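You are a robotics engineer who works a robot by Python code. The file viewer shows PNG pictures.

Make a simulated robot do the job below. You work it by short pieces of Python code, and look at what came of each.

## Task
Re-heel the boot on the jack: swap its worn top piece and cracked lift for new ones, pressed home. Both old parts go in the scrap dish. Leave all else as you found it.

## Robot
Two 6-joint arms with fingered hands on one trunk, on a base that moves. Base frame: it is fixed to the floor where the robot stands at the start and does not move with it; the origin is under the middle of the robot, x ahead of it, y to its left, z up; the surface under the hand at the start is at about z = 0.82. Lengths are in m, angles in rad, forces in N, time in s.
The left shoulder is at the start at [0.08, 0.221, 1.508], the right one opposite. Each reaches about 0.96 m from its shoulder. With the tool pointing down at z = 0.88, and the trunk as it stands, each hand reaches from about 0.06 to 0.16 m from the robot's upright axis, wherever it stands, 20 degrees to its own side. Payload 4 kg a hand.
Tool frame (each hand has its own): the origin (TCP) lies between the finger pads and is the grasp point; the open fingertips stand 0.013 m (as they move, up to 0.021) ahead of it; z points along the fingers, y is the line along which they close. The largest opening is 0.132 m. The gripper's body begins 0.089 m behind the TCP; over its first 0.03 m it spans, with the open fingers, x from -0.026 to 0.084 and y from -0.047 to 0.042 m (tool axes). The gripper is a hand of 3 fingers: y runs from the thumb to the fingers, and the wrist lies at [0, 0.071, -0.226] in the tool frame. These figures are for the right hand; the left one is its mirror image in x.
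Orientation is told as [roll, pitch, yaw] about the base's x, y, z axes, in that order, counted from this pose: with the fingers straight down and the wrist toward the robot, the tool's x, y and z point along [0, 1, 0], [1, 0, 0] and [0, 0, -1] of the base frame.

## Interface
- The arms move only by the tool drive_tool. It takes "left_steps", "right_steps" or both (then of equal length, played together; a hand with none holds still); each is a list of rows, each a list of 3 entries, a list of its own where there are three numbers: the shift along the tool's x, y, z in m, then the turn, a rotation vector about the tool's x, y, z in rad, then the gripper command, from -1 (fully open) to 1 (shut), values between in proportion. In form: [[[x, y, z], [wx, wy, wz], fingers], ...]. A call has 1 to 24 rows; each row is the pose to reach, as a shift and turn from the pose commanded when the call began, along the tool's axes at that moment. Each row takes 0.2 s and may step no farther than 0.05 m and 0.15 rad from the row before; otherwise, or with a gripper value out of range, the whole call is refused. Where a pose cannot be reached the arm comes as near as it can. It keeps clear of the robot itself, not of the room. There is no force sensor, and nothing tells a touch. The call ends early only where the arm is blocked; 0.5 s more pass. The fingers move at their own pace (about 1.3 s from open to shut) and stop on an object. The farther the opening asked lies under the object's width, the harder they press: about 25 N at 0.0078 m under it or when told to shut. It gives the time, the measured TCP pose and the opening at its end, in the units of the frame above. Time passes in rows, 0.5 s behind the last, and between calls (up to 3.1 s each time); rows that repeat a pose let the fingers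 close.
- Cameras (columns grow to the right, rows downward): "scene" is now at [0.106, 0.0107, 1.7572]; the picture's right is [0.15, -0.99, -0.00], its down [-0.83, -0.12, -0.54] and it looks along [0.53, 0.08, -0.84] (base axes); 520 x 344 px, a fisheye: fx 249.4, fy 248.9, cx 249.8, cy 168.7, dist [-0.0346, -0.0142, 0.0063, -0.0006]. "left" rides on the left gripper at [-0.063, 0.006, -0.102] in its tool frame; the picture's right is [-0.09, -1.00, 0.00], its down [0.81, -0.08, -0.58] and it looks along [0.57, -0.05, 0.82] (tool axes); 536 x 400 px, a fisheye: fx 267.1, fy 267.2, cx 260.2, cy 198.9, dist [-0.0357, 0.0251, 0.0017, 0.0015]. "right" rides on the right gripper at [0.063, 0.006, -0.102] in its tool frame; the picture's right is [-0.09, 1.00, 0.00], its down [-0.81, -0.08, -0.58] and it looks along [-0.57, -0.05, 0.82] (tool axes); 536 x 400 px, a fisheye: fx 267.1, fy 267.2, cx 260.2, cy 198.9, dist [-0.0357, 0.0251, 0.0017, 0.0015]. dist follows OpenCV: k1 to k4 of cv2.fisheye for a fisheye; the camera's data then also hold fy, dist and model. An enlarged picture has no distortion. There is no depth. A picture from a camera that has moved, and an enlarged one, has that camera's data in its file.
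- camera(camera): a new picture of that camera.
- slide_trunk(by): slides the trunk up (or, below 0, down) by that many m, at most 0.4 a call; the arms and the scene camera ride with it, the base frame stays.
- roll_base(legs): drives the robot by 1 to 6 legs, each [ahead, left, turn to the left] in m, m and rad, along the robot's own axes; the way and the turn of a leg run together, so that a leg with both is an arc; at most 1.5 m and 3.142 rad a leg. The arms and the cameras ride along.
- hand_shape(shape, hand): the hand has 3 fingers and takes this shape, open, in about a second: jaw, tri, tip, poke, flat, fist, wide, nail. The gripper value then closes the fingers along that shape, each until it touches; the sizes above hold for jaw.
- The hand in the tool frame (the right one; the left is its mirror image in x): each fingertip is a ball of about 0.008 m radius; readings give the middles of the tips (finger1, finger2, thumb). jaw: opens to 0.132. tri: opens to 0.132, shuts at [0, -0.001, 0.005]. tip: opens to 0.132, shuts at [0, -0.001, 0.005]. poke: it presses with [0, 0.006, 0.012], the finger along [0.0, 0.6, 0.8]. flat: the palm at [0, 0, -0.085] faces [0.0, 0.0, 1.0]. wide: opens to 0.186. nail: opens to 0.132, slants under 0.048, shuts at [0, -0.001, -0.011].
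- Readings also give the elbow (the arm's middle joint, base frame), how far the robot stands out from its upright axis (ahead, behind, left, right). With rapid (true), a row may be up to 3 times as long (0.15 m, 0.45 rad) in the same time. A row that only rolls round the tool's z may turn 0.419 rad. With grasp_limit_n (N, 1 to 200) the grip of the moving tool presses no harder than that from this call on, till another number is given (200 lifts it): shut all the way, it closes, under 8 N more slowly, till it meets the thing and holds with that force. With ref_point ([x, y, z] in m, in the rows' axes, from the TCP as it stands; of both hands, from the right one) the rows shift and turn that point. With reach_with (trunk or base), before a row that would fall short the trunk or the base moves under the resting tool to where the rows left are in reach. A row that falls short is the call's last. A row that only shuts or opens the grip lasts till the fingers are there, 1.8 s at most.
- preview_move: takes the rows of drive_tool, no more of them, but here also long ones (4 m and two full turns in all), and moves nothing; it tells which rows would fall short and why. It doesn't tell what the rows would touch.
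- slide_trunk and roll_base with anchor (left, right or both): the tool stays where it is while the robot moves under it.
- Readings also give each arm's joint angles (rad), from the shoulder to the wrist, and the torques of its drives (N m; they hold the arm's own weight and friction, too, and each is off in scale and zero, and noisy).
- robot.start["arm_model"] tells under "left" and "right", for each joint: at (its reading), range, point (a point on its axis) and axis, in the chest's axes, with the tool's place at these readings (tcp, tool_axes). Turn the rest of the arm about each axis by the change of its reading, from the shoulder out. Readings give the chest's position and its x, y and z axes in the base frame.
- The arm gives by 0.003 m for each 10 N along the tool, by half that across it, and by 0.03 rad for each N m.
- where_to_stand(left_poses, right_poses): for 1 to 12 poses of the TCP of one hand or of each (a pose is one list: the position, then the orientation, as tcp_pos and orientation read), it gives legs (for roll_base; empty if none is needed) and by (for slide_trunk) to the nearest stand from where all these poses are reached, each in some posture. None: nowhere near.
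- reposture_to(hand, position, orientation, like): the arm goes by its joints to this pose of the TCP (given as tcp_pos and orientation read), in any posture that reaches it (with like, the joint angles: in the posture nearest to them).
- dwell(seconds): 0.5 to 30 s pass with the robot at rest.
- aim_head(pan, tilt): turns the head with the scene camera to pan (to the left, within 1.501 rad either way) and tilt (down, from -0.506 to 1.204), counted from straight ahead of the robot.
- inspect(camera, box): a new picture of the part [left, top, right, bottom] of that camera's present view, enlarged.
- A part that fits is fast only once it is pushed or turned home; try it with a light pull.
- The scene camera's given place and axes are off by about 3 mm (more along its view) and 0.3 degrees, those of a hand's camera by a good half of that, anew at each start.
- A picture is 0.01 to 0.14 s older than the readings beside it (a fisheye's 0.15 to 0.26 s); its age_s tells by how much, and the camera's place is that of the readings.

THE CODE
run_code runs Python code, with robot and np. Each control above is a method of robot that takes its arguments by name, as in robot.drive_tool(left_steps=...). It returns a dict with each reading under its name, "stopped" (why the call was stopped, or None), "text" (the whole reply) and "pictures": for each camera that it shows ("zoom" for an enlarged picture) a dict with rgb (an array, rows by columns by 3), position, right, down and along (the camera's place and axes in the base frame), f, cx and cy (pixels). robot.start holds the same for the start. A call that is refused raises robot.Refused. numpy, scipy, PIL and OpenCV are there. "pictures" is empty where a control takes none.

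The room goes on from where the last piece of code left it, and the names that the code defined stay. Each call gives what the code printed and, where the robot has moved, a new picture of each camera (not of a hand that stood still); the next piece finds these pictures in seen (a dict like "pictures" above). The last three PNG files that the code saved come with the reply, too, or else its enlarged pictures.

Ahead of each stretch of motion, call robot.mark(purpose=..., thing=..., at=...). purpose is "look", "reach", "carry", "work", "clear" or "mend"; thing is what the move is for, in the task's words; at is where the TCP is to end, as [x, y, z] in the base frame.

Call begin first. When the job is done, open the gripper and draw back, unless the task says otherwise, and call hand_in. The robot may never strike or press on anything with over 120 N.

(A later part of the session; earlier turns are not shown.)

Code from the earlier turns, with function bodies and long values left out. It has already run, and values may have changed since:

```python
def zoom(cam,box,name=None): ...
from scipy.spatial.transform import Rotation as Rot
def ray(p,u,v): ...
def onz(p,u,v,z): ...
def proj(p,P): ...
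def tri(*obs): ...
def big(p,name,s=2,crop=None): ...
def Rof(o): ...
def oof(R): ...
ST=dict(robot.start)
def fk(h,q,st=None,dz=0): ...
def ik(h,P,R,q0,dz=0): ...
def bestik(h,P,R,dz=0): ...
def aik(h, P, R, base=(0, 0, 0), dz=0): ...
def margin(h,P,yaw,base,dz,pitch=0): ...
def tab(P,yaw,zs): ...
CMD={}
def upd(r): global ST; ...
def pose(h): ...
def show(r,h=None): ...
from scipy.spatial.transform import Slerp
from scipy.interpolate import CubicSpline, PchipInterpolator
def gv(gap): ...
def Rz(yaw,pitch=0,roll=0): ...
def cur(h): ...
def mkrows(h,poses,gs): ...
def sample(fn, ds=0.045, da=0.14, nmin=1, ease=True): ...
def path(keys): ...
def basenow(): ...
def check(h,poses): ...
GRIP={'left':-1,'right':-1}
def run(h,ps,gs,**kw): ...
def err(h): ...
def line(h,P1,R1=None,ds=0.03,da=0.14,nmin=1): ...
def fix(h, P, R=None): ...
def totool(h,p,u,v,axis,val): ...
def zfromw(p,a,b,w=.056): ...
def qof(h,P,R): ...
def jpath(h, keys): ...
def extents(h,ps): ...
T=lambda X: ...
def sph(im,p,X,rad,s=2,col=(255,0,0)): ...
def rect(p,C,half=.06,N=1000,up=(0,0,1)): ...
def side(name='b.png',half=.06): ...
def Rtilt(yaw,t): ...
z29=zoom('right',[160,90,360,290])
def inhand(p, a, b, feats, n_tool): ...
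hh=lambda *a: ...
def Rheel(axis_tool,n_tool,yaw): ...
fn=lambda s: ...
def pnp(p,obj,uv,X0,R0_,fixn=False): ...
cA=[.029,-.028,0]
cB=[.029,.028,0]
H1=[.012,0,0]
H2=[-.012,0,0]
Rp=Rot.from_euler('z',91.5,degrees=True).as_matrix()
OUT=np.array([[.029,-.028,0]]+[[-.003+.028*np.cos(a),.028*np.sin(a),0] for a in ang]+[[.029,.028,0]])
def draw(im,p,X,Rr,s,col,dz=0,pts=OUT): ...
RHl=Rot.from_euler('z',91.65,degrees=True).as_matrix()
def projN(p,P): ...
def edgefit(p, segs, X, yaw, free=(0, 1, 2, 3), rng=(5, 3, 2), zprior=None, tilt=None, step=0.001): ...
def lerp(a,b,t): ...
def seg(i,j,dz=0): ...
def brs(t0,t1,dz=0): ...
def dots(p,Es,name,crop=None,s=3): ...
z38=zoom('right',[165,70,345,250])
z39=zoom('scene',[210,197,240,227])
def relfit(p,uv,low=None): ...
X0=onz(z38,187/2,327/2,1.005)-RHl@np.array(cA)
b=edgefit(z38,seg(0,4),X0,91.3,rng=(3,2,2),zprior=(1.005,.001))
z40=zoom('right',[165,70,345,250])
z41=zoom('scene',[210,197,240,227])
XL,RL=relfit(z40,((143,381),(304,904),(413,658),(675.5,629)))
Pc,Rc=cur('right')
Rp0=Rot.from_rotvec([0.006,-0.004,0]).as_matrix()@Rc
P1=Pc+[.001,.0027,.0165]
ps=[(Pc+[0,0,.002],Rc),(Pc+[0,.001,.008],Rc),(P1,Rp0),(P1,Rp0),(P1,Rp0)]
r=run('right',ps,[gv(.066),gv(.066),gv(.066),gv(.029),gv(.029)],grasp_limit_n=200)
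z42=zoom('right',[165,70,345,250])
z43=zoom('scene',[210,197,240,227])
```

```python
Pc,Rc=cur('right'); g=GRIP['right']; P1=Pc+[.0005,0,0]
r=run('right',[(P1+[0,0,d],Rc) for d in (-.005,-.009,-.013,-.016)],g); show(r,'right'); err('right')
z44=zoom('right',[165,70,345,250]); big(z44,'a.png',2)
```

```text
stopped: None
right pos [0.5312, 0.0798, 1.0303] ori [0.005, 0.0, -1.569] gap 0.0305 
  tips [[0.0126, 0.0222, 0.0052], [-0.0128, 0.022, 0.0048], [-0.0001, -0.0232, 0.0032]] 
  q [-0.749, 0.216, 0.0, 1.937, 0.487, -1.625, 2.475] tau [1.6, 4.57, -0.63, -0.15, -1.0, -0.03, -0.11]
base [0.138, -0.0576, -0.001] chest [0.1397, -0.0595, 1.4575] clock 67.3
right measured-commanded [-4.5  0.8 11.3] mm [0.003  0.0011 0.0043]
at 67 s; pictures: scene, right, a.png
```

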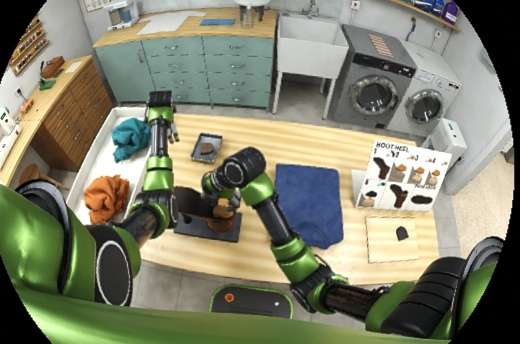

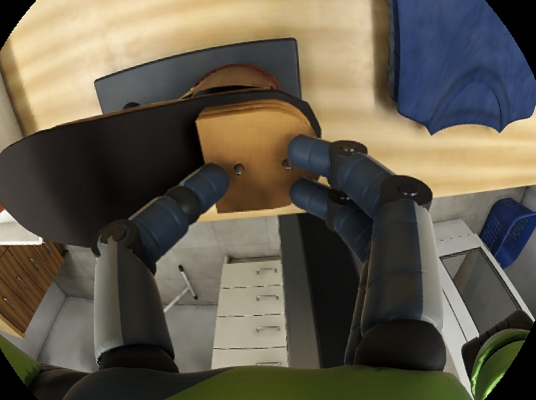

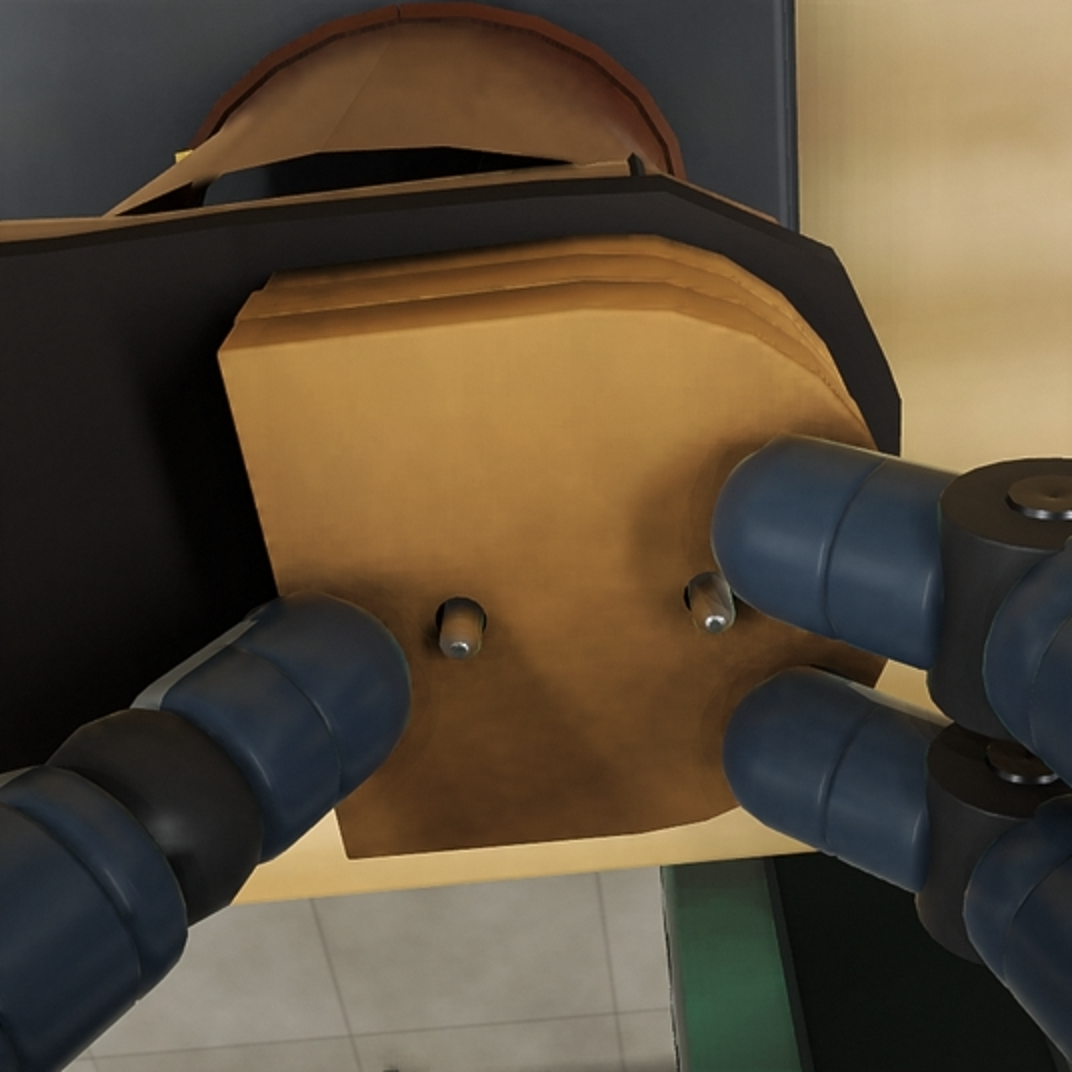

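```python
Pc,Rc=cur('right'); b_,dz_=basenow()
Pup=Pc+[-.002,-.003,.045]
q_up=qof('right',Pup+[-.004,0,.001],Rc); print(q_up.round(2))
Rlook=Rot.from_rotvec(np.array([np.sin(.75),np.cos(.75),0])*-0.10).as_matrix()@Rz(16)
Plook=np.array([.577,-.640,.885]); q_l=qof('right',Plook,Rlook); print(q_l.round(2))
_c=CMD['right']; _q=ST['right_joint angles']
CMD['right']=(Pup,Rc); ST['right_joint angles']=list(q_up)
fn=jpath('right',[(.35,[-.38,.10,0,1.85,.35,-1.75,1.15]),(.68,[.15,.12,0,1.5,-.15,-1.9,-.1]),(1,Plook,Rlook)])
CMD['right']=_c; ST['right_joint angles']=_q
ps=[(Pc+[0,0,.012],Rc),(Pc+[0,0,.028],Rc)]+sample(fn,ds=.048,da=.148); print(len(ps)); extents('right',ps)
```

```text
[-0.74  0.26  0.    1.98  0.5  -1.71  2.52]
[ 0.67  0.4   0.    1.23 -0.6  -1.93 -1.05]
23
[0.536 0.079 1.031] cam [0.63 0.07 1.14] fing [ 0.54 -0.01  1.05] thumb [0.54 0.16 1.05] q [-0.74  0.23  1.93  0.49 -1.64  2.48]
[0.536 0.079 1.047] cam [0.63 0.07 1.16] fing [ 0.54 -0.01  1.07] thumb [0.54 0.16 1.07] q [-0.74  0.25  1.95  0.49 -1.68  2.5 ]
[0.544 0.065 1.055] cam [0.63 0.07 1.17] fing [ 0.55 -0.02  1.08] thumb [0.54 0.15 1.07] q [-0.72  0.25  1.98  0.49 -1.72  2.42]
[0.565 0.042 1.037] cam [0.64 0.06 1.16] fing [ 0.58 -0.04  1.06] thumb [0.55 0.13 1.05] q [-0.68  0.21  1.98  0.49 -1.72  2.23]
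[0.586 0.018 1.02 ] cam [0.65 0.04 1.15] fing [ 0.6  -0.06  1.05] thumb [0.56 0.1  1.03] q [-0.63  0.18  1.96  0.47 -1.73  2.03]
[ 0.607 -0.009  1.002] cam [0.65 0.03 1.13] fing [ 0.63 -0.09  1.04] thumb [0.57 0.07 1.  ] q [-0.58  0.15  1.94  0.45 -1.73  1.83]
[ 0.629 -0.037  0.986] cam [0.66 0.01 1.12] fing [ 0.66 -0.11  1.03] thumb [0.58 0.04 0.98] q [-0.52  0.13  1.92  0.42 -1.74  1.62]
[ 0.65  -0.065  0.972] cam [ 0.67 -0.01  1.1 ] fing [ 0.68 -0.13  1.02] thumb [0.6  0.   0.96] q [-0.46  0.11  1.89  0.39 -1.75  1.41]
[ 0.672 -0.094  0.962] cam [ 0.67 -0.03  1.09] fing [ 0.71 -0.15  1.01] thumb [ 0.61 -0.03  0.94] q [-0.39  0.1   1.86  0.36 -1.76  1.19]
[ 0.692 -0.127  0.951] cam [ 0.68 -0.05  1.07] fing [ 0.73 -0.18  1.01] thumb [ 0.63 -0.07  0.93] q [-0.32  0.1   1.83  0.31 -1.77  0.97]
[ 0.705 -0.168  0.934] cam [ 0.68 -0.08  1.05] fing [ 0.75 -0.21  1.  ] thumb [ 0.64 -0.12  0.9 ] q [-0.24  0.1   1.78  0.24 -1.8   0.77]
[ 0.709 -0.21   0.914] cam [ 0.68 -0.12  1.02] fing [ 0.76 -0.24  0.98] thumb [ 0.64 -0.18  0.88] q [-0.16  0.1   1.73  0.17 -1.82  0.58]
[ 0.705 -0.251  0.894] cam [ 0.68 -0.15  0.99] fing [ 0.76 -0.27  0.96] thumb [ 0.63 -0.23  0.86] q [-0.09  0.1   1.67  0.09 -1.85  0.41]
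[ 0.696 -0.292  0.874] cam [ 0.67 -0.19  0.97] fing [ 0.76 -0.3   0.94] thumb [ 0.62 -0.27  0.85] q [-0.01  0.11  1.62  0.01 -1.88  0.24]
[ 0.681 -0.332  0.855] cam [ 0.65 -0.23  0.95] fing [ 0.75 -0.34  0.91] thumb [ 0.6  -0.32  0.83] q [ 0.06  0.11  1.57 -0.07 -1.9   0.08]
[ 0.662 -0.371  0.838] cam [ 0.63 -0.27  0.93] fing [ 0.73 -0.37  0.89] thumb [ 0.58 -0.37  0.82] q [ 0.14  0.11  1.52 -0.15 -1.91 -0.09]
[ 0.643 -0.412  0.826] cam [ 0.61 -0.31  0.92] fing [ 0.72 -0.4   0.87] thumb [ 0.56 -0.41  0.82] q [ 0.23  0.13  1.47 -0.23 -1.92 -0.28]
[ 0.629 -0.456  0.824] cam [ 0.6  -0.35  0.92] fing [ 0.71 -0.44  0.87] thumb [ 0.54 -0.46  0.82] q [ 0.33  0.16  1.42 -0.31 -1.93 -0.46]
[ 0.618 -0.5    0.831] cam [ 0.59 -0.4   0.93] fing [ 0.7  -0.48  0.87] thumb [ 0.53 -0.51  0.83] q [ 0.42  0.21  1.37 -0.39 -1.93 -0.63]
[ 0.608 -0.544  0.844] cam [ 0.58 -0.45  0.94] fing [ 0.69 -0.52  0.88] thumb [ 0.52 -0.56  0.85] q [ 0.5   0.27  1.33 -0.46 -1.94 -0.78]
[ 0.596 -0.586  0.86 ] cam [ 0.57 -0.49  0.96] fing [ 0.68 -0.56  0.89] thumb [ 0.51 -0.61  0.87] q [ 0.58  0.32  1.3  -0.52 -1.94 -0.91]
[ 0.583 -0.626  0.878] cam [ 0.55 -0.53  0.98] fing [ 0.66 -0.6   0.9 ] thumb [ 0.5  -0.65  0.89] q [ 0.64  0.38  1.26 -0.58 -1.94 -1.02]
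[ 0.577 -0.64   0.885] cam [ 0.55 -0.54  0.99] fing [ 0.66 -0.62  0.91] thumb [ 0.49 -0.66  0.9 ] q [ 0.67  0.39  1.25 -0.6  -1.94 -1.06]
at 67 s; pictures: none, as the robot has not moved
```

```python
from scipy.ndimage import gaussian_filter1d, maximum_filter1d
def leanpath(h,keys,Ra,Rb,lim=-1.92):
    # keys: (s,P,share of the turn); the hand leans outward as far as the wrist needs
    b,dz=basenow(); sh=np.array([b[0]+.08,b[1]+(.221 if h=='left' else -.221)])
    f=PchipInterpolator([k[0] for k in keys],np.array([list(k[1])+[k[2]] for k in keys],float))
    w=Rot.from_matrix(Rb@Ra.T).as_rotvec()
    def at(s,t):
        v=f(s); P=v[:3]; u=P[:2]-sh; u/=np.linalg.norm(u)
        return P,Rot.from_rotvec(np.array([u[1],-u[0],0])*t).as_matrix()@Rot.from_rotvec(w*v[3]).as_matrix()@Ra
    S=np.linspace(0,1,81); T=[]
    for s in S:
        for t in np.arange(0,1.2,.01):
            q,_=aik(h,*at(s,t),b,dz)
            if q is not None and q[5]>=lim: break
        T.append(t)
    T=np.array(T); Ts=gaussian_filter1d(maximum_filter1d(T,7),3,mode='nearest')
    Ts=Ts-Ts[0]*np.clip(1-S/.1,0,1)-Ts[-1]*np.clip((S-.9)/.1,0,1)
    return lambda s:at(s,np.interp(s,S,Ts))
Rlook=Rot.from_rotvec(np.array([np.sin(.75),np.cos(.75),0])*-0.10).as_matrix()@Rz(17)
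P0=Pc+[0,0,.012]
fn=leanpath('right',[(0,P0,0),(.08,P0+[0,-.012,.032],.02),(.3,[.58,-.14,1.04],.25),(.6,[.59,-.39,.985],.62),(.85,[.58,-.59,.925],.92),(1,Plook,1)],Rc,Rlook)
ps=[(P0,Rc)]+sample(fn,ds=.048,da=.148); print(len(ps)); extents('right',ps)
gs=list(np.interp(np.arange(len(ps)),[0,2,9,99],[GRIP['right'],GRIP['right'],gv(.078),gv(.078)]))
t=robot.preview_move(right_steps=mkrows('right',ps,gs)[:24])['text']; print(t)
```

```text
24
[0.536 0.079 1.031] cam [0.63 0.07 1.14] fing [ 0.54 -0.01  1.05] thumb [0.54 0.16 1.05] q [-0.74  0.23  1.93  0.49 -1.64  2.48]
[0.536 0.074 1.056] cam [0.63 0.07 1.17] fing [ 0.54 -0.01  1.08] thumb [0.53 0.16 1.08] q [-0.73  0.26  1.97  0.51 -1.71  2.49]
[0.543 0.032 1.06 ] cam [0.63 0.03 1.17] fing [ 0.55 -0.05  1.08] thumb [0.53 0.12 1.08] q [-0.63  0.21  2.05  0.6  -1.79  2.35]
[ 0.555 -0.012  1.056] cam [ 0.63 -0.01  1.18] fing [ 0.57 -0.1   1.07] thumb [0.54 0.07 1.08] q [-0.51  0.12  2.14  0.69 -1.8   2.16]
[ 0.565 -0.052  1.051] cam [ 0.63 -0.05  1.18] fing [ 0.58 -0.14  1.07] thumb [0.54 0.03 1.08] q [-0.39  0.03  2.21  0.74 -1.8   1.94]
[ 0.573 -0.092  1.047] cam [ 0.62 -0.09  1.18] fing [ 0.6  -0.17  1.06] thumb [ 0.54 -0.02  1.07] q [-0.28 -0.04  2.26  0.77 -1.81  1.72]
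[ 0.579 -0.13   1.041] cam [ 0.61 -0.12  1.18] fing [ 0.61 -0.21  1.06] thumb [ 0.54 -0.06  1.06] q [-0.18 -0.11  2.3   0.77 -1.83  1.49]
[ 0.582 -0.165  1.036] cam [ 0.59 -0.14  1.18] fing [ 0.61 -0.24  1.07] thumb [ 0.53 -0.09  1.04] q [-0.08 -0.18  2.33  0.74 -1.84  1.26]
[ 0.584 -0.201  1.03 ] cam [ 0.58 -0.17  1.17] fing [ 0.61 -0.27  1.07] thumb [ 0.53 -0.13  1.02] q [ 0.   -0.23  2.35  0.68 -1.85  1.04]
[ 0.586 -0.236  1.022] cam [ 0.57 -0.19  1.15] fing [ 0.61 -0.3   1.07] thumb [ 0.53 -0.17  1.  ] q [ 0.07 -0.26  2.35  0.59 -1.87  0.85]
[ 0.587 -0.271  1.015] cam [ 0.56 -0.21  1.14] fing [ 0.62 -0.33  1.07] thumb [ 0.53 -0.21  0.99] q [ 0.13 -0.27  2.34  0.48 -1.89  0.67]
[ 0.589 -0.306  1.006] cam [ 0.56 -0.23  1.12] fing [ 0.62 -0.35  1.07] thumb [ 0.53 -0.25  0.97] q [ 0.18 -0.27  2.33  0.36 -1.91  0.51]
[ 0.59  -0.341  0.998] cam [ 0.56 -0.25  1.1 ] fing [ 0.62 -0.38  1.07] thumb [ 0.53 -0.3   0.96] q [ 0.22 -0.26  2.3   0.23 -1.92  0.36]
[ 0.59  -0.376  0.989] cam [ 0.56 -0.27  1.08] fing [ 0.63 -0.4   1.06] thumb [ 0.52 -0.34  0.94] q [ 0.26 -0.24  2.26  0.1  -1.91  0.21]
[ 0.59  -0.413  0.979] cam [ 0.55 -0.3   1.06] fing [ 0.63 -0.43  1.05] thumb [ 0.52 -0.39  0.93] q [ 0.31 -0.22  2.21 -0.03 -1.9   0.06]
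[ 0.589 -0.45   0.97 ] cam [ 0.55 -0.33  1.04] fing [ 0.64 -0.45  1.04] thumb [ 0.52 -0.43  0.92] q [ 0.36 -0.19  2.16 -0.16 -1.88 -0.09]
[ 0.587 -0.488  0.96 ] cam [ 0.55 -0.36  1.02] fing [ 0.64 -0.48  1.03] thumb [ 0.51 -0.48  0.92] q [ 0.41 -0.14  2.09 -0.28 -1.86 -0.25]
[ 0.584 -0.525  0.949] cam [ 0.54 -0.4   1.  ] fing [ 0.64 -0.51  1.01] thumb [ 0.5  -0.52  0.92] q [ 0.46 -0.09  2.   -0.39 -1.85 -0.4 ]
[ 0.582 -0.561  0.938] cam [ 0.54 -0.44  0.99] fing [ 0.65 -0.54  0.99] thumb [ 0.5  -0.57  0.92] q [ 0.52 -0.01  1.9  -0.48 -1.84 -0.57]
[ 0.58  -0.591  0.924] cam [ 0.54 -0.47  0.98] fing [ 0.65 -0.57  0.97] thumb [ 0.49 -0.6   0.91] q [ 0.57  0.07  1.78 -0.54 -1.84 -0.72]
[ 0.579 -0.614  0.911] cam [ 0.54 -0.5   0.98] fing [ 0.65 -0.59  0.95] thumb [ 0.49 -0.63  0.91] q [ 0.61  0.16  1.64 -0.58 -1.86 -0.86]
[ 0.578 -0.626  0.901] cam [ 0.54 -0.52  0.99] fing [ 0.65 -0.6   0.93] thumb [ 0.49 -0.65  0.91] q [ 0.64  0.25  1.5  -0.59 -1.9  -0.96]
[ 0.577 -0.637  0.89 ] cam [ 0.55 -0.54  0.99] fing [ 0.66 -0.61  0.92] thumb [ 0.49 -0.66  0.9 ] q [ 0.66  0.35  1.33 -0.61 -1.93 -1.05]
[ 0.577 -0.64   0.885] cam [ 0.55 -0.54  0.99] fing [ 0.66 -0.61  0.91] thumb [ 0.49 -0.66  0.9 ] q [ 0.67  0.39  1.26 -0.61 -1.93 -1.07]
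every row is in reach
right fingertips at the last pose, as now bent (base frame): [[0.591, -0.623, 0.882], [0.598, -0.646, 0.884], [0.552, -0.648, 0.883]]
at 67 s; pictures: scene
```

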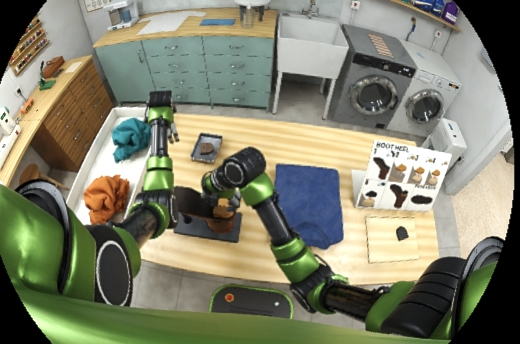

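```python
robot.mark(purpose='reach',thing='new top piece',at=[.574,-.641,.885])
r=run('right',ps,gs); show(r,'right'); err('right')
z45=zoom('right',[180,60,340,220]); big(z45,'a.png',2)
z46=zoom('scene',[210,197,240,227]); big(z46,'b.png',2)
```

```text
stopped: None
right pos [0.5726, -0.642, 0.8869] ori [-0.085, -0.049, 0.297] gap 0.0789 
  tips [[0.0121, 0.0463, 0.0067], [-0.0125, 0.0461, 0.0062], [0.0004, -0.048, 0.0036]] 
  q [0.681, 0.377, 0.0, 1.285, -0.609, -1.932, -1.084] tau [0.24, 20.08, -0.54, 9.25, -0.53, -0.05, 0.3]
base [0.138, -0.0575, -0.001] chest [0.1424, -0.062, 1.4575] clock 73.4
right measured-commanded [-4.4 -2.   1.9] mm [ 0.0013  0.0014 -0.0018]
at 73 s; pictures: scene, right, a.png, b.png
```

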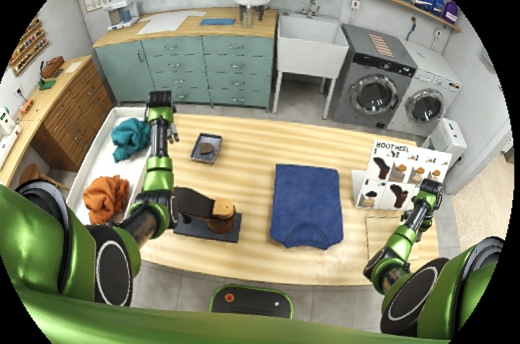

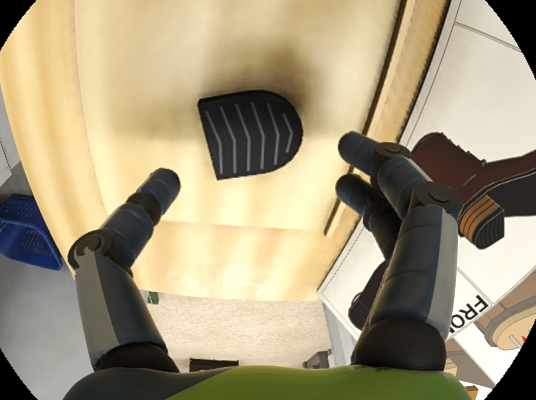

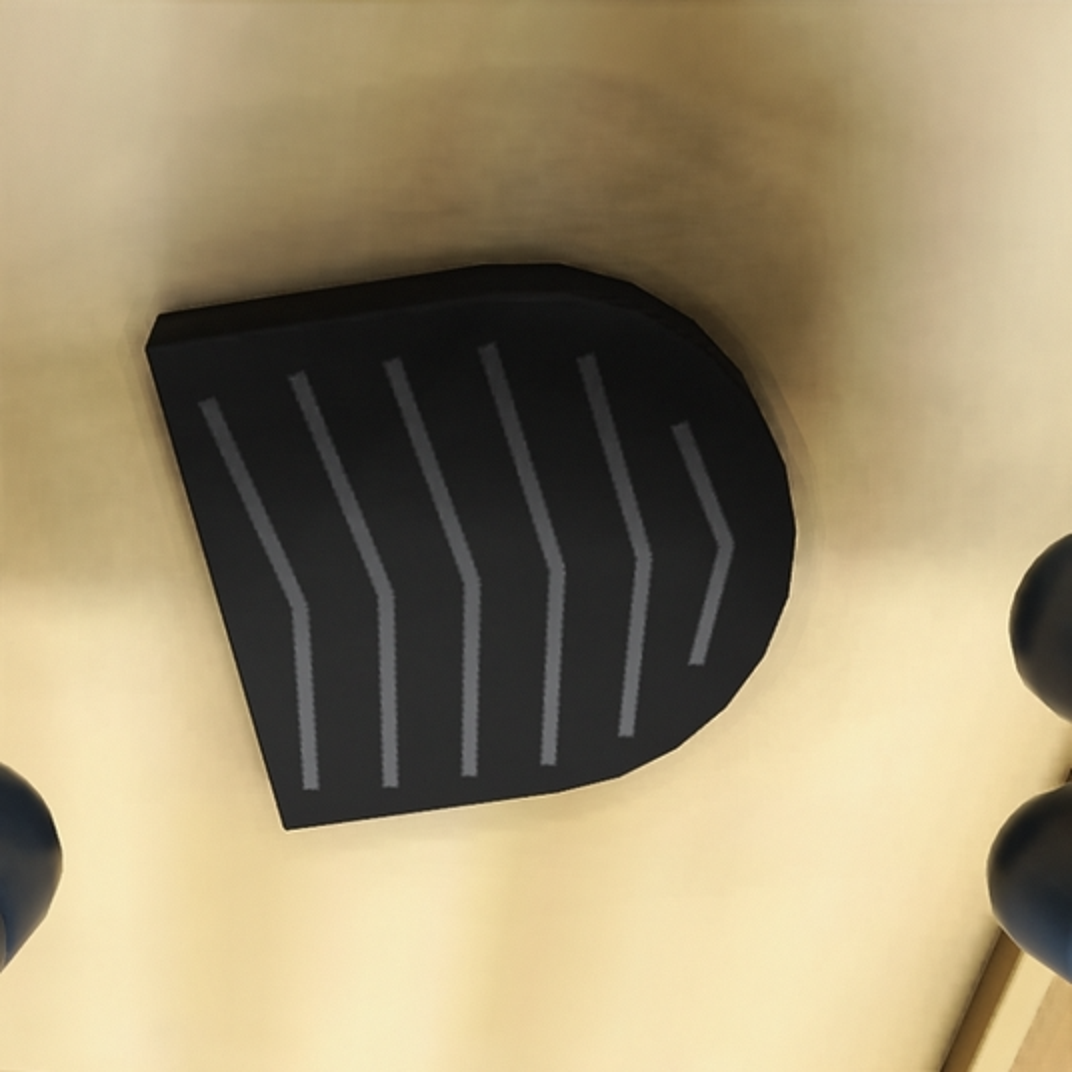

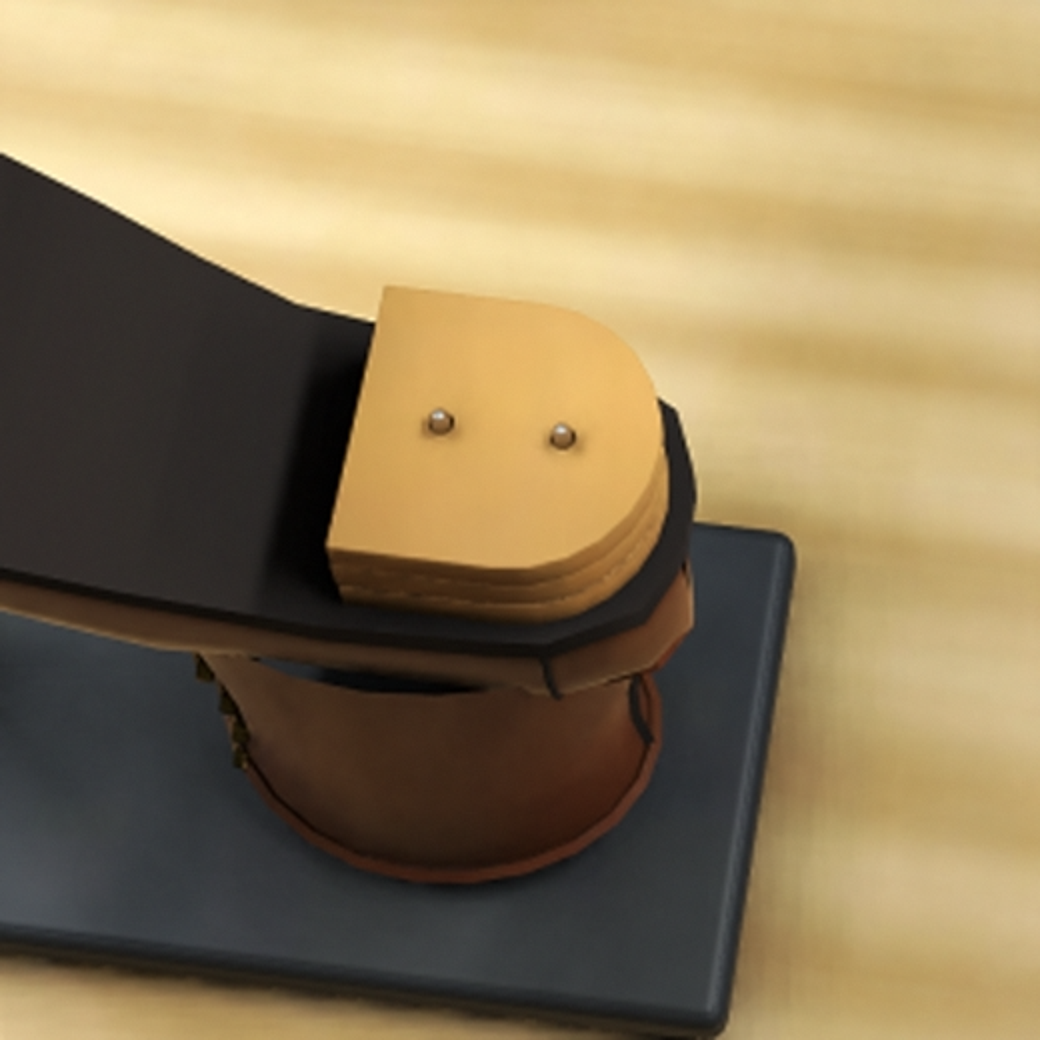

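```python
Rq=Rot.from_euler('z',198.8,degrees=True).as_matrix(); APX=[-.031,0,0]
X,Rr,e=pnp(z45,[cA,cB,APX,OUT[13]],hh((145,348),(285,830),(796,531),(562,790)),[.573,-.644,.836],Rq,True); yw=Rot.from_matrix(Rr).as_euler('xyz',degrees=True)[2]; print(X,yw,e)
a=edgefit(z45,seg(6,14)+brs(0,1),X,yw,rng=(3,2,2)); print(a[:3])
a2=edgefit(z45,seg(6,14)+brs(0,1)+seg(0,5,-.009),X,yw,rng=(3,2,2)); print(a2[:3])
dots(z45,[a2[3]],'a.png',(50,100,430,440))
o,d=ray(z45,159/2,314/2); A=X+Rr@np.array(cA); t=(A[:2]-o[:2])@d[:2]/(d[:2]@d[:2]); print('thickness',A[2]-(o+t*d)[2])
TREAD=[(207,400),(296,374),(392,360),(488,345),(586,356),(681,424),(311,789),(391,787),(469,776),(548,765),(626,736),(697,664)]
TP=[Rr.T@(onz(z45,u/2,v/2,X[2])-X) for u,v in TREAD]; print((np.array(TP)*1000).round(1))
print('lip',onz(z45,945/2,1070/2,.8264),onz(z45,1000/2,940/2,.8264))
```

```text
[ 0.574  -0.6438  0.835 ] -160.7075972408169 1.0414532928302833
(array([ 0.5737, -0.6434,  0.8356]), array([-160.9303,    0.    ,    0.    ]), 0.004701917337258341)
(array([ 0.5737, -0.6436,  0.8354]), array([-160.927,    0.   ,    0.   ]), 0.12880082885637978)
thickness 0.009461481231015756
[[ 24.7 -22.3   0. ]
 [ 15.8 -23.4   0. ]
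 [  6.6 -23.4   0. ]
 [ -2.5 -23.4   0. ]
 [-11.6 -20.9   0. ]
 [-20.  -13.    0. ]
 [ 25.   22.8   0. ]
 [ 16.   24.1   0. ]
 [  7.   24.2   0. ]
 [ -2.1  24.2   0. ]
 [-11.3  21.9   0. ]
 [-19.8  14.    0. ]]
lip [ 0.6532 -0.7131  0.8264] [ 0.6516 -0.6887  0.8264]
at 73 s; pictures: a.png
```

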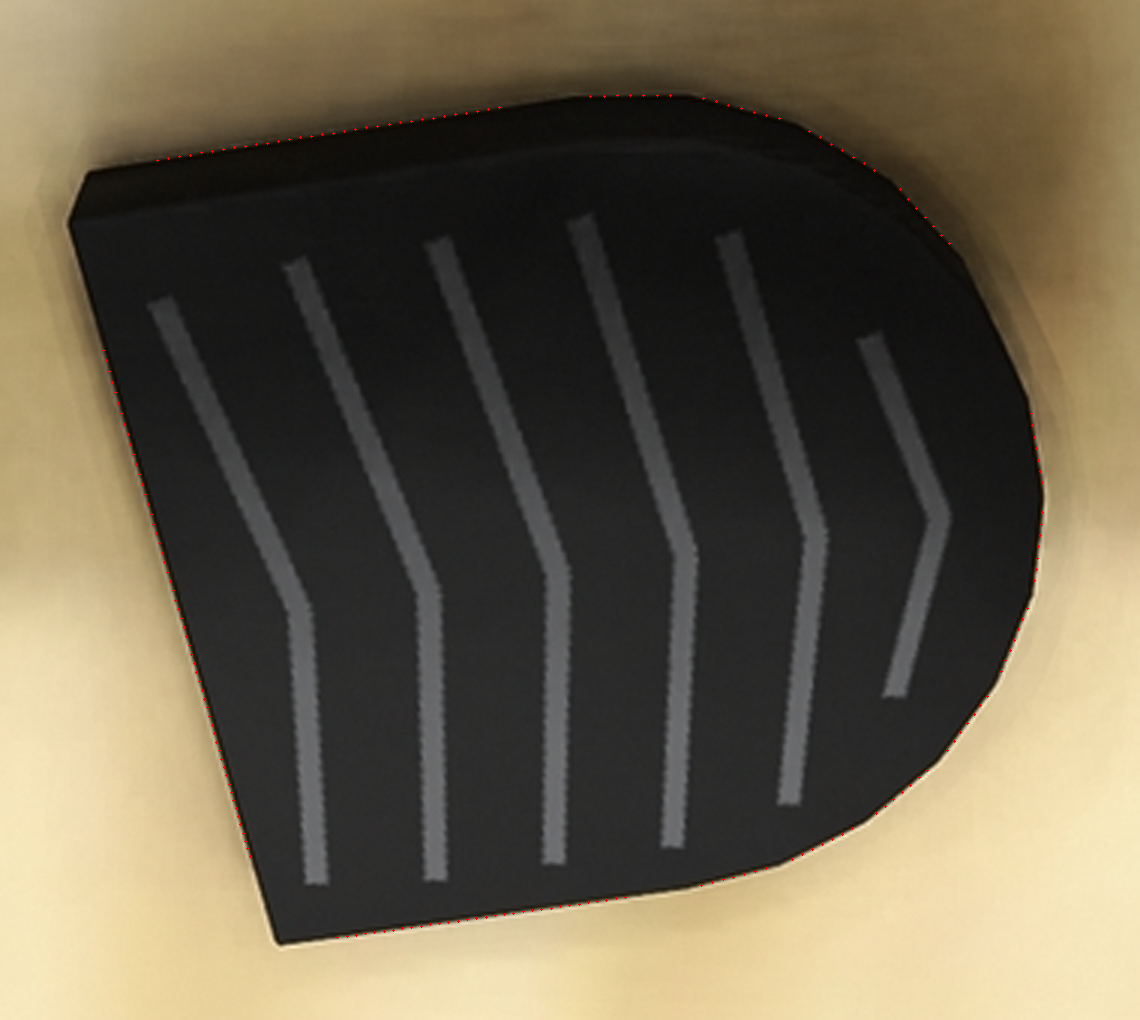

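```python
Rg0=Rtilt(19.07,0.018); G=np.array([.5737,-.6436,0])+0.0015*Rz(19.07)[:,1]-0.0005*Rz(19.07)[:,0]; G[2]=.8425
robot.mark(purpose='reach',thing='new top piece',at=list(map(float,G)))
Pg,Rg=fix('right',G,Rg0); Pg[2]=.8406; Pc,Rc=cur('right')
sl=Slerp([0,1],Rot.from_matrix([Rc,Rg]))
ps=[(np.r_[Pc[:2]*.5+Pg[:2]*.5,.873],sl(.4).as_matrix()),(np.r_[Pg[:2],.858],sl(.9).as_matrix()),(Pg+[0,0,.006],Rg),(Pg,Rg),(Pg,Rg),(Pg,Rg)]
check('right',ps[:4])
r=run('right',ps,[gv(.075),gv(.072),gv(.069),gv(.068),gv(.068),1],grasp_limit_n=6); show(r,'right'); err('right')
z47=zoom('right',[160,90,360,290]); big(z47,'a.png',2); V=side()
```

```text
[ 0.578 -0.641  0.873] [ 0.67  0.41  0.    1.2  -0.6  -1.91 -1.08] 0.085
[ 0.58  -0.642  0.858] [ 0.67  0.45  0.    1.09 -0.59 -1.88 -1.09] 0.068
[ 0.58  -0.642  0.847] [ 0.67  0.46  0.    1.03 -0.59 -1.85 -1.07] 0.06
[ 0.58  -0.642  0.841] [ 0.67  0.47  0.    1.01 -0.58 -1.84 -1.06] 0.057
stopped: None
right pos [0.5753, -0.6425, 0.8429] ori [-0.002, -0.015, 0.334] gap 0.0537 
  tips [[0.0112, 0.0318, 0.0055], [-0.012, 0.0332, 0.0051], [-0.0001, -0.0376, 0.0047]] 
  q [0.682, 0.461, 0.0, 1.028, -0.588, -1.838, -1.07] tau [-0.35, 22.36, -1.05, 7.61, -0.24, 0.18, 0.34]
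base [0.138, -0.0575, -0.001] chest [0.1419, -0.0618, 1.4575] clock 76.1
right measured-commanded [-4.4 -0.9  2.3] mm [-0.0017  0.0038 -0.0006]
at 76 s; pictures: scene, right, a.png, b.png
```

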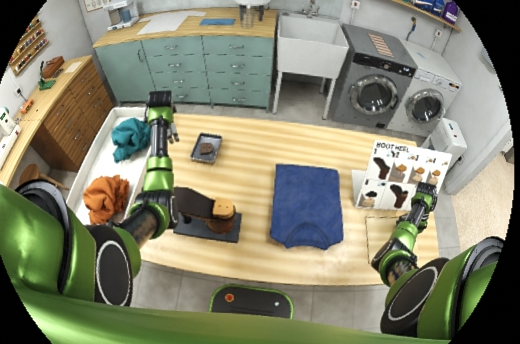

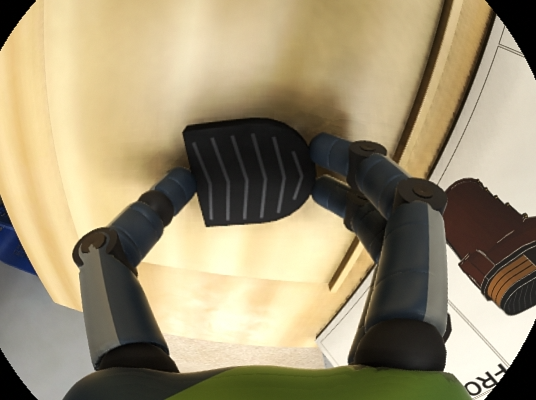

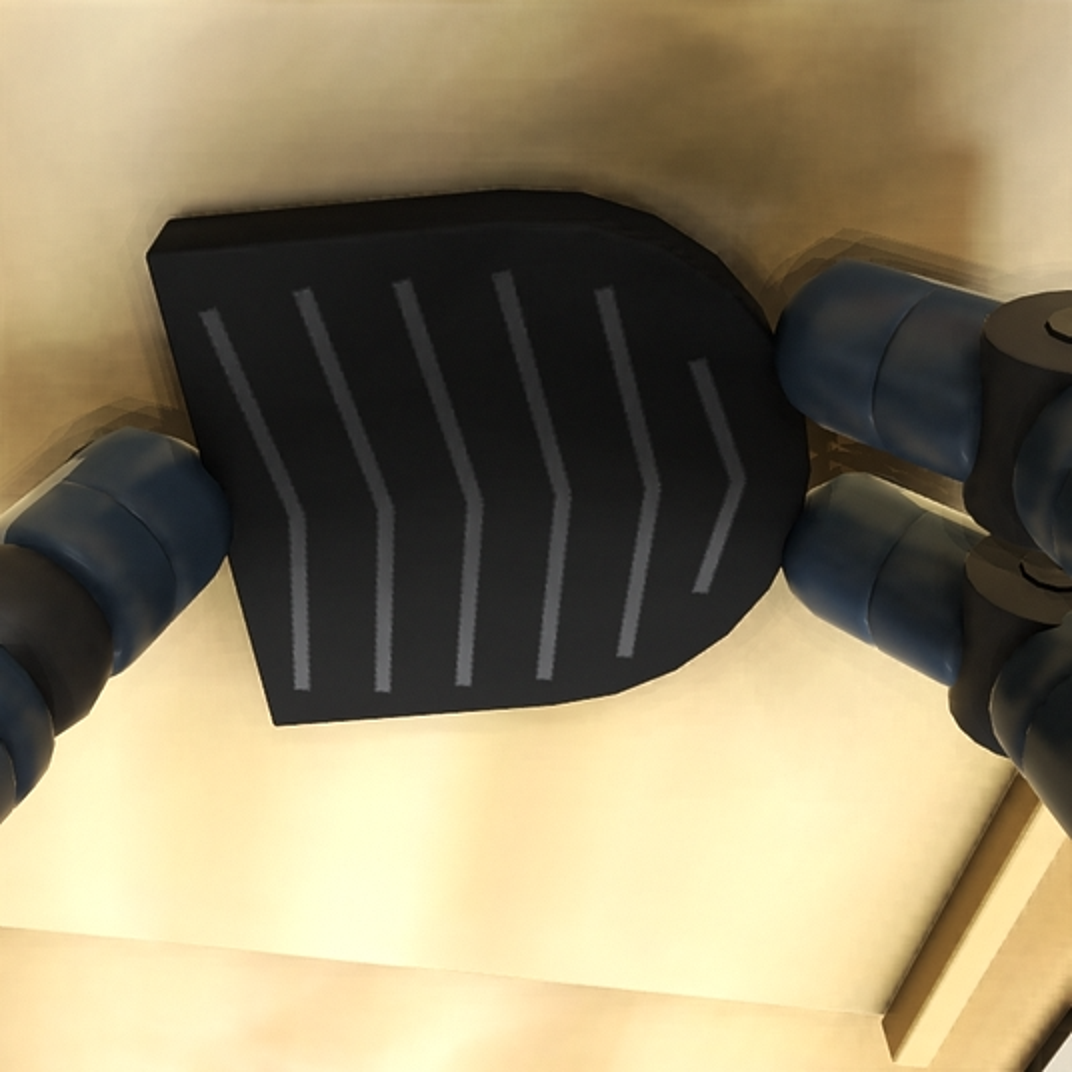

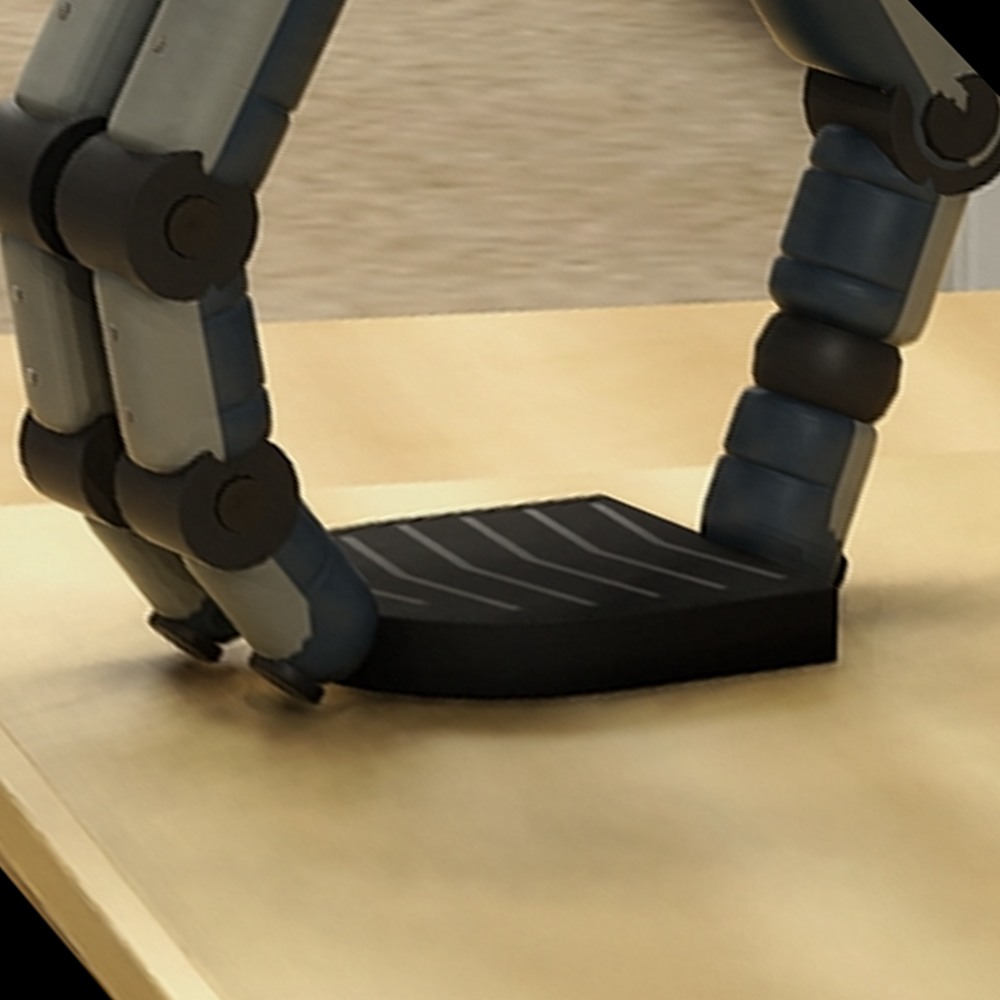

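```python
def camtool(p):
    # nominal tool frame of a right-camera picture
    Rct=np.array([[-0.09,1.0,0.0],[-0.81,-0.08,-0.58],[-0.57,-0.05,0.82]]); U,_,Vt=np.linalg.svd(Rct); Rct=U@Vt
    R=np.array([p['right'],p['down'],p['along']]).T@Rct; return p['position']-R@np.array([.063,.006,-.102]),R
TR47=hh((207,311),(303,291),(402,281),(502,272),(604,288),(698,360),(302,690),(383,692),(463,686),(544,679),(625,657),(700,592))
X,Rr,e=pnp(z47,[cA,cB]+TP,hh((146,257),(275,726))+TR47,[.573,-.644,.836],Rq,False); P,R=camtool(z47)
print('top',X,Rot.from_matrix(Rr).as_euler('xyz',degrees=True).round(2),round(e,2),'in tool',(R.T@(X-P)*1000).round(1))
X2,R2,e=pnp(z29,[cA,cB,H1,H2],hh((146,221),(293,703),(393,475),(633.5,447)),[.57,-.553,.84],Rot.from_euler('z',-5,degrees=True).as_matrix()); P,R=camtool(z29); print('lift was',(R.T@(X2-P)*1000).round(1))
robot.mark(purpose='carry',thing='new top piece',at=[0.575,-0.6425,0.864])
Pc,Rc=cur('right')
r=run('right',[(Pc+[0,0,d],Rc) for d in (.003,.008,.015,.022)],1); show(r,'right'); err('right')
z48=zoom('right',[160,90,360,290]); big(z48,'a.png',2); V=side()
```

```text
top [ 0.5756 -0.6455  0.8355] [   0.11   -0.15 -160.99] 0.68 in tool [-2.7 -3.3  8.2]
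lift was [ 1.1 -1.8  8.5]
stopped: None
right pos [0.5775, -0.644, 0.8635] ori [-0.001, -0.019, 0.333] gap 0.0537 
  tips [[0.0112, 0.0318, 0.0055], [-0.012, 0.0332, 0.0051], [-0.0001, -0.0376, 0.0047]] 
  q [0.684, 0.447, 0.0, 1.108, -0.597, -1.89, -1.11] tau [0.46, 23.15, -0.36, 8.67, -0.6, -0.1, 0.15]
base [0.138, -0.0575, -0.001] chest [0.1426, -0.0622, 1.4574] clock 77.4
right measured-commanded [-2.2 -2.4  0.9] mm [ 0.0005  0.0003 -0.0016]
at 77 s; pictures: scene, right, a.png, b.png
```

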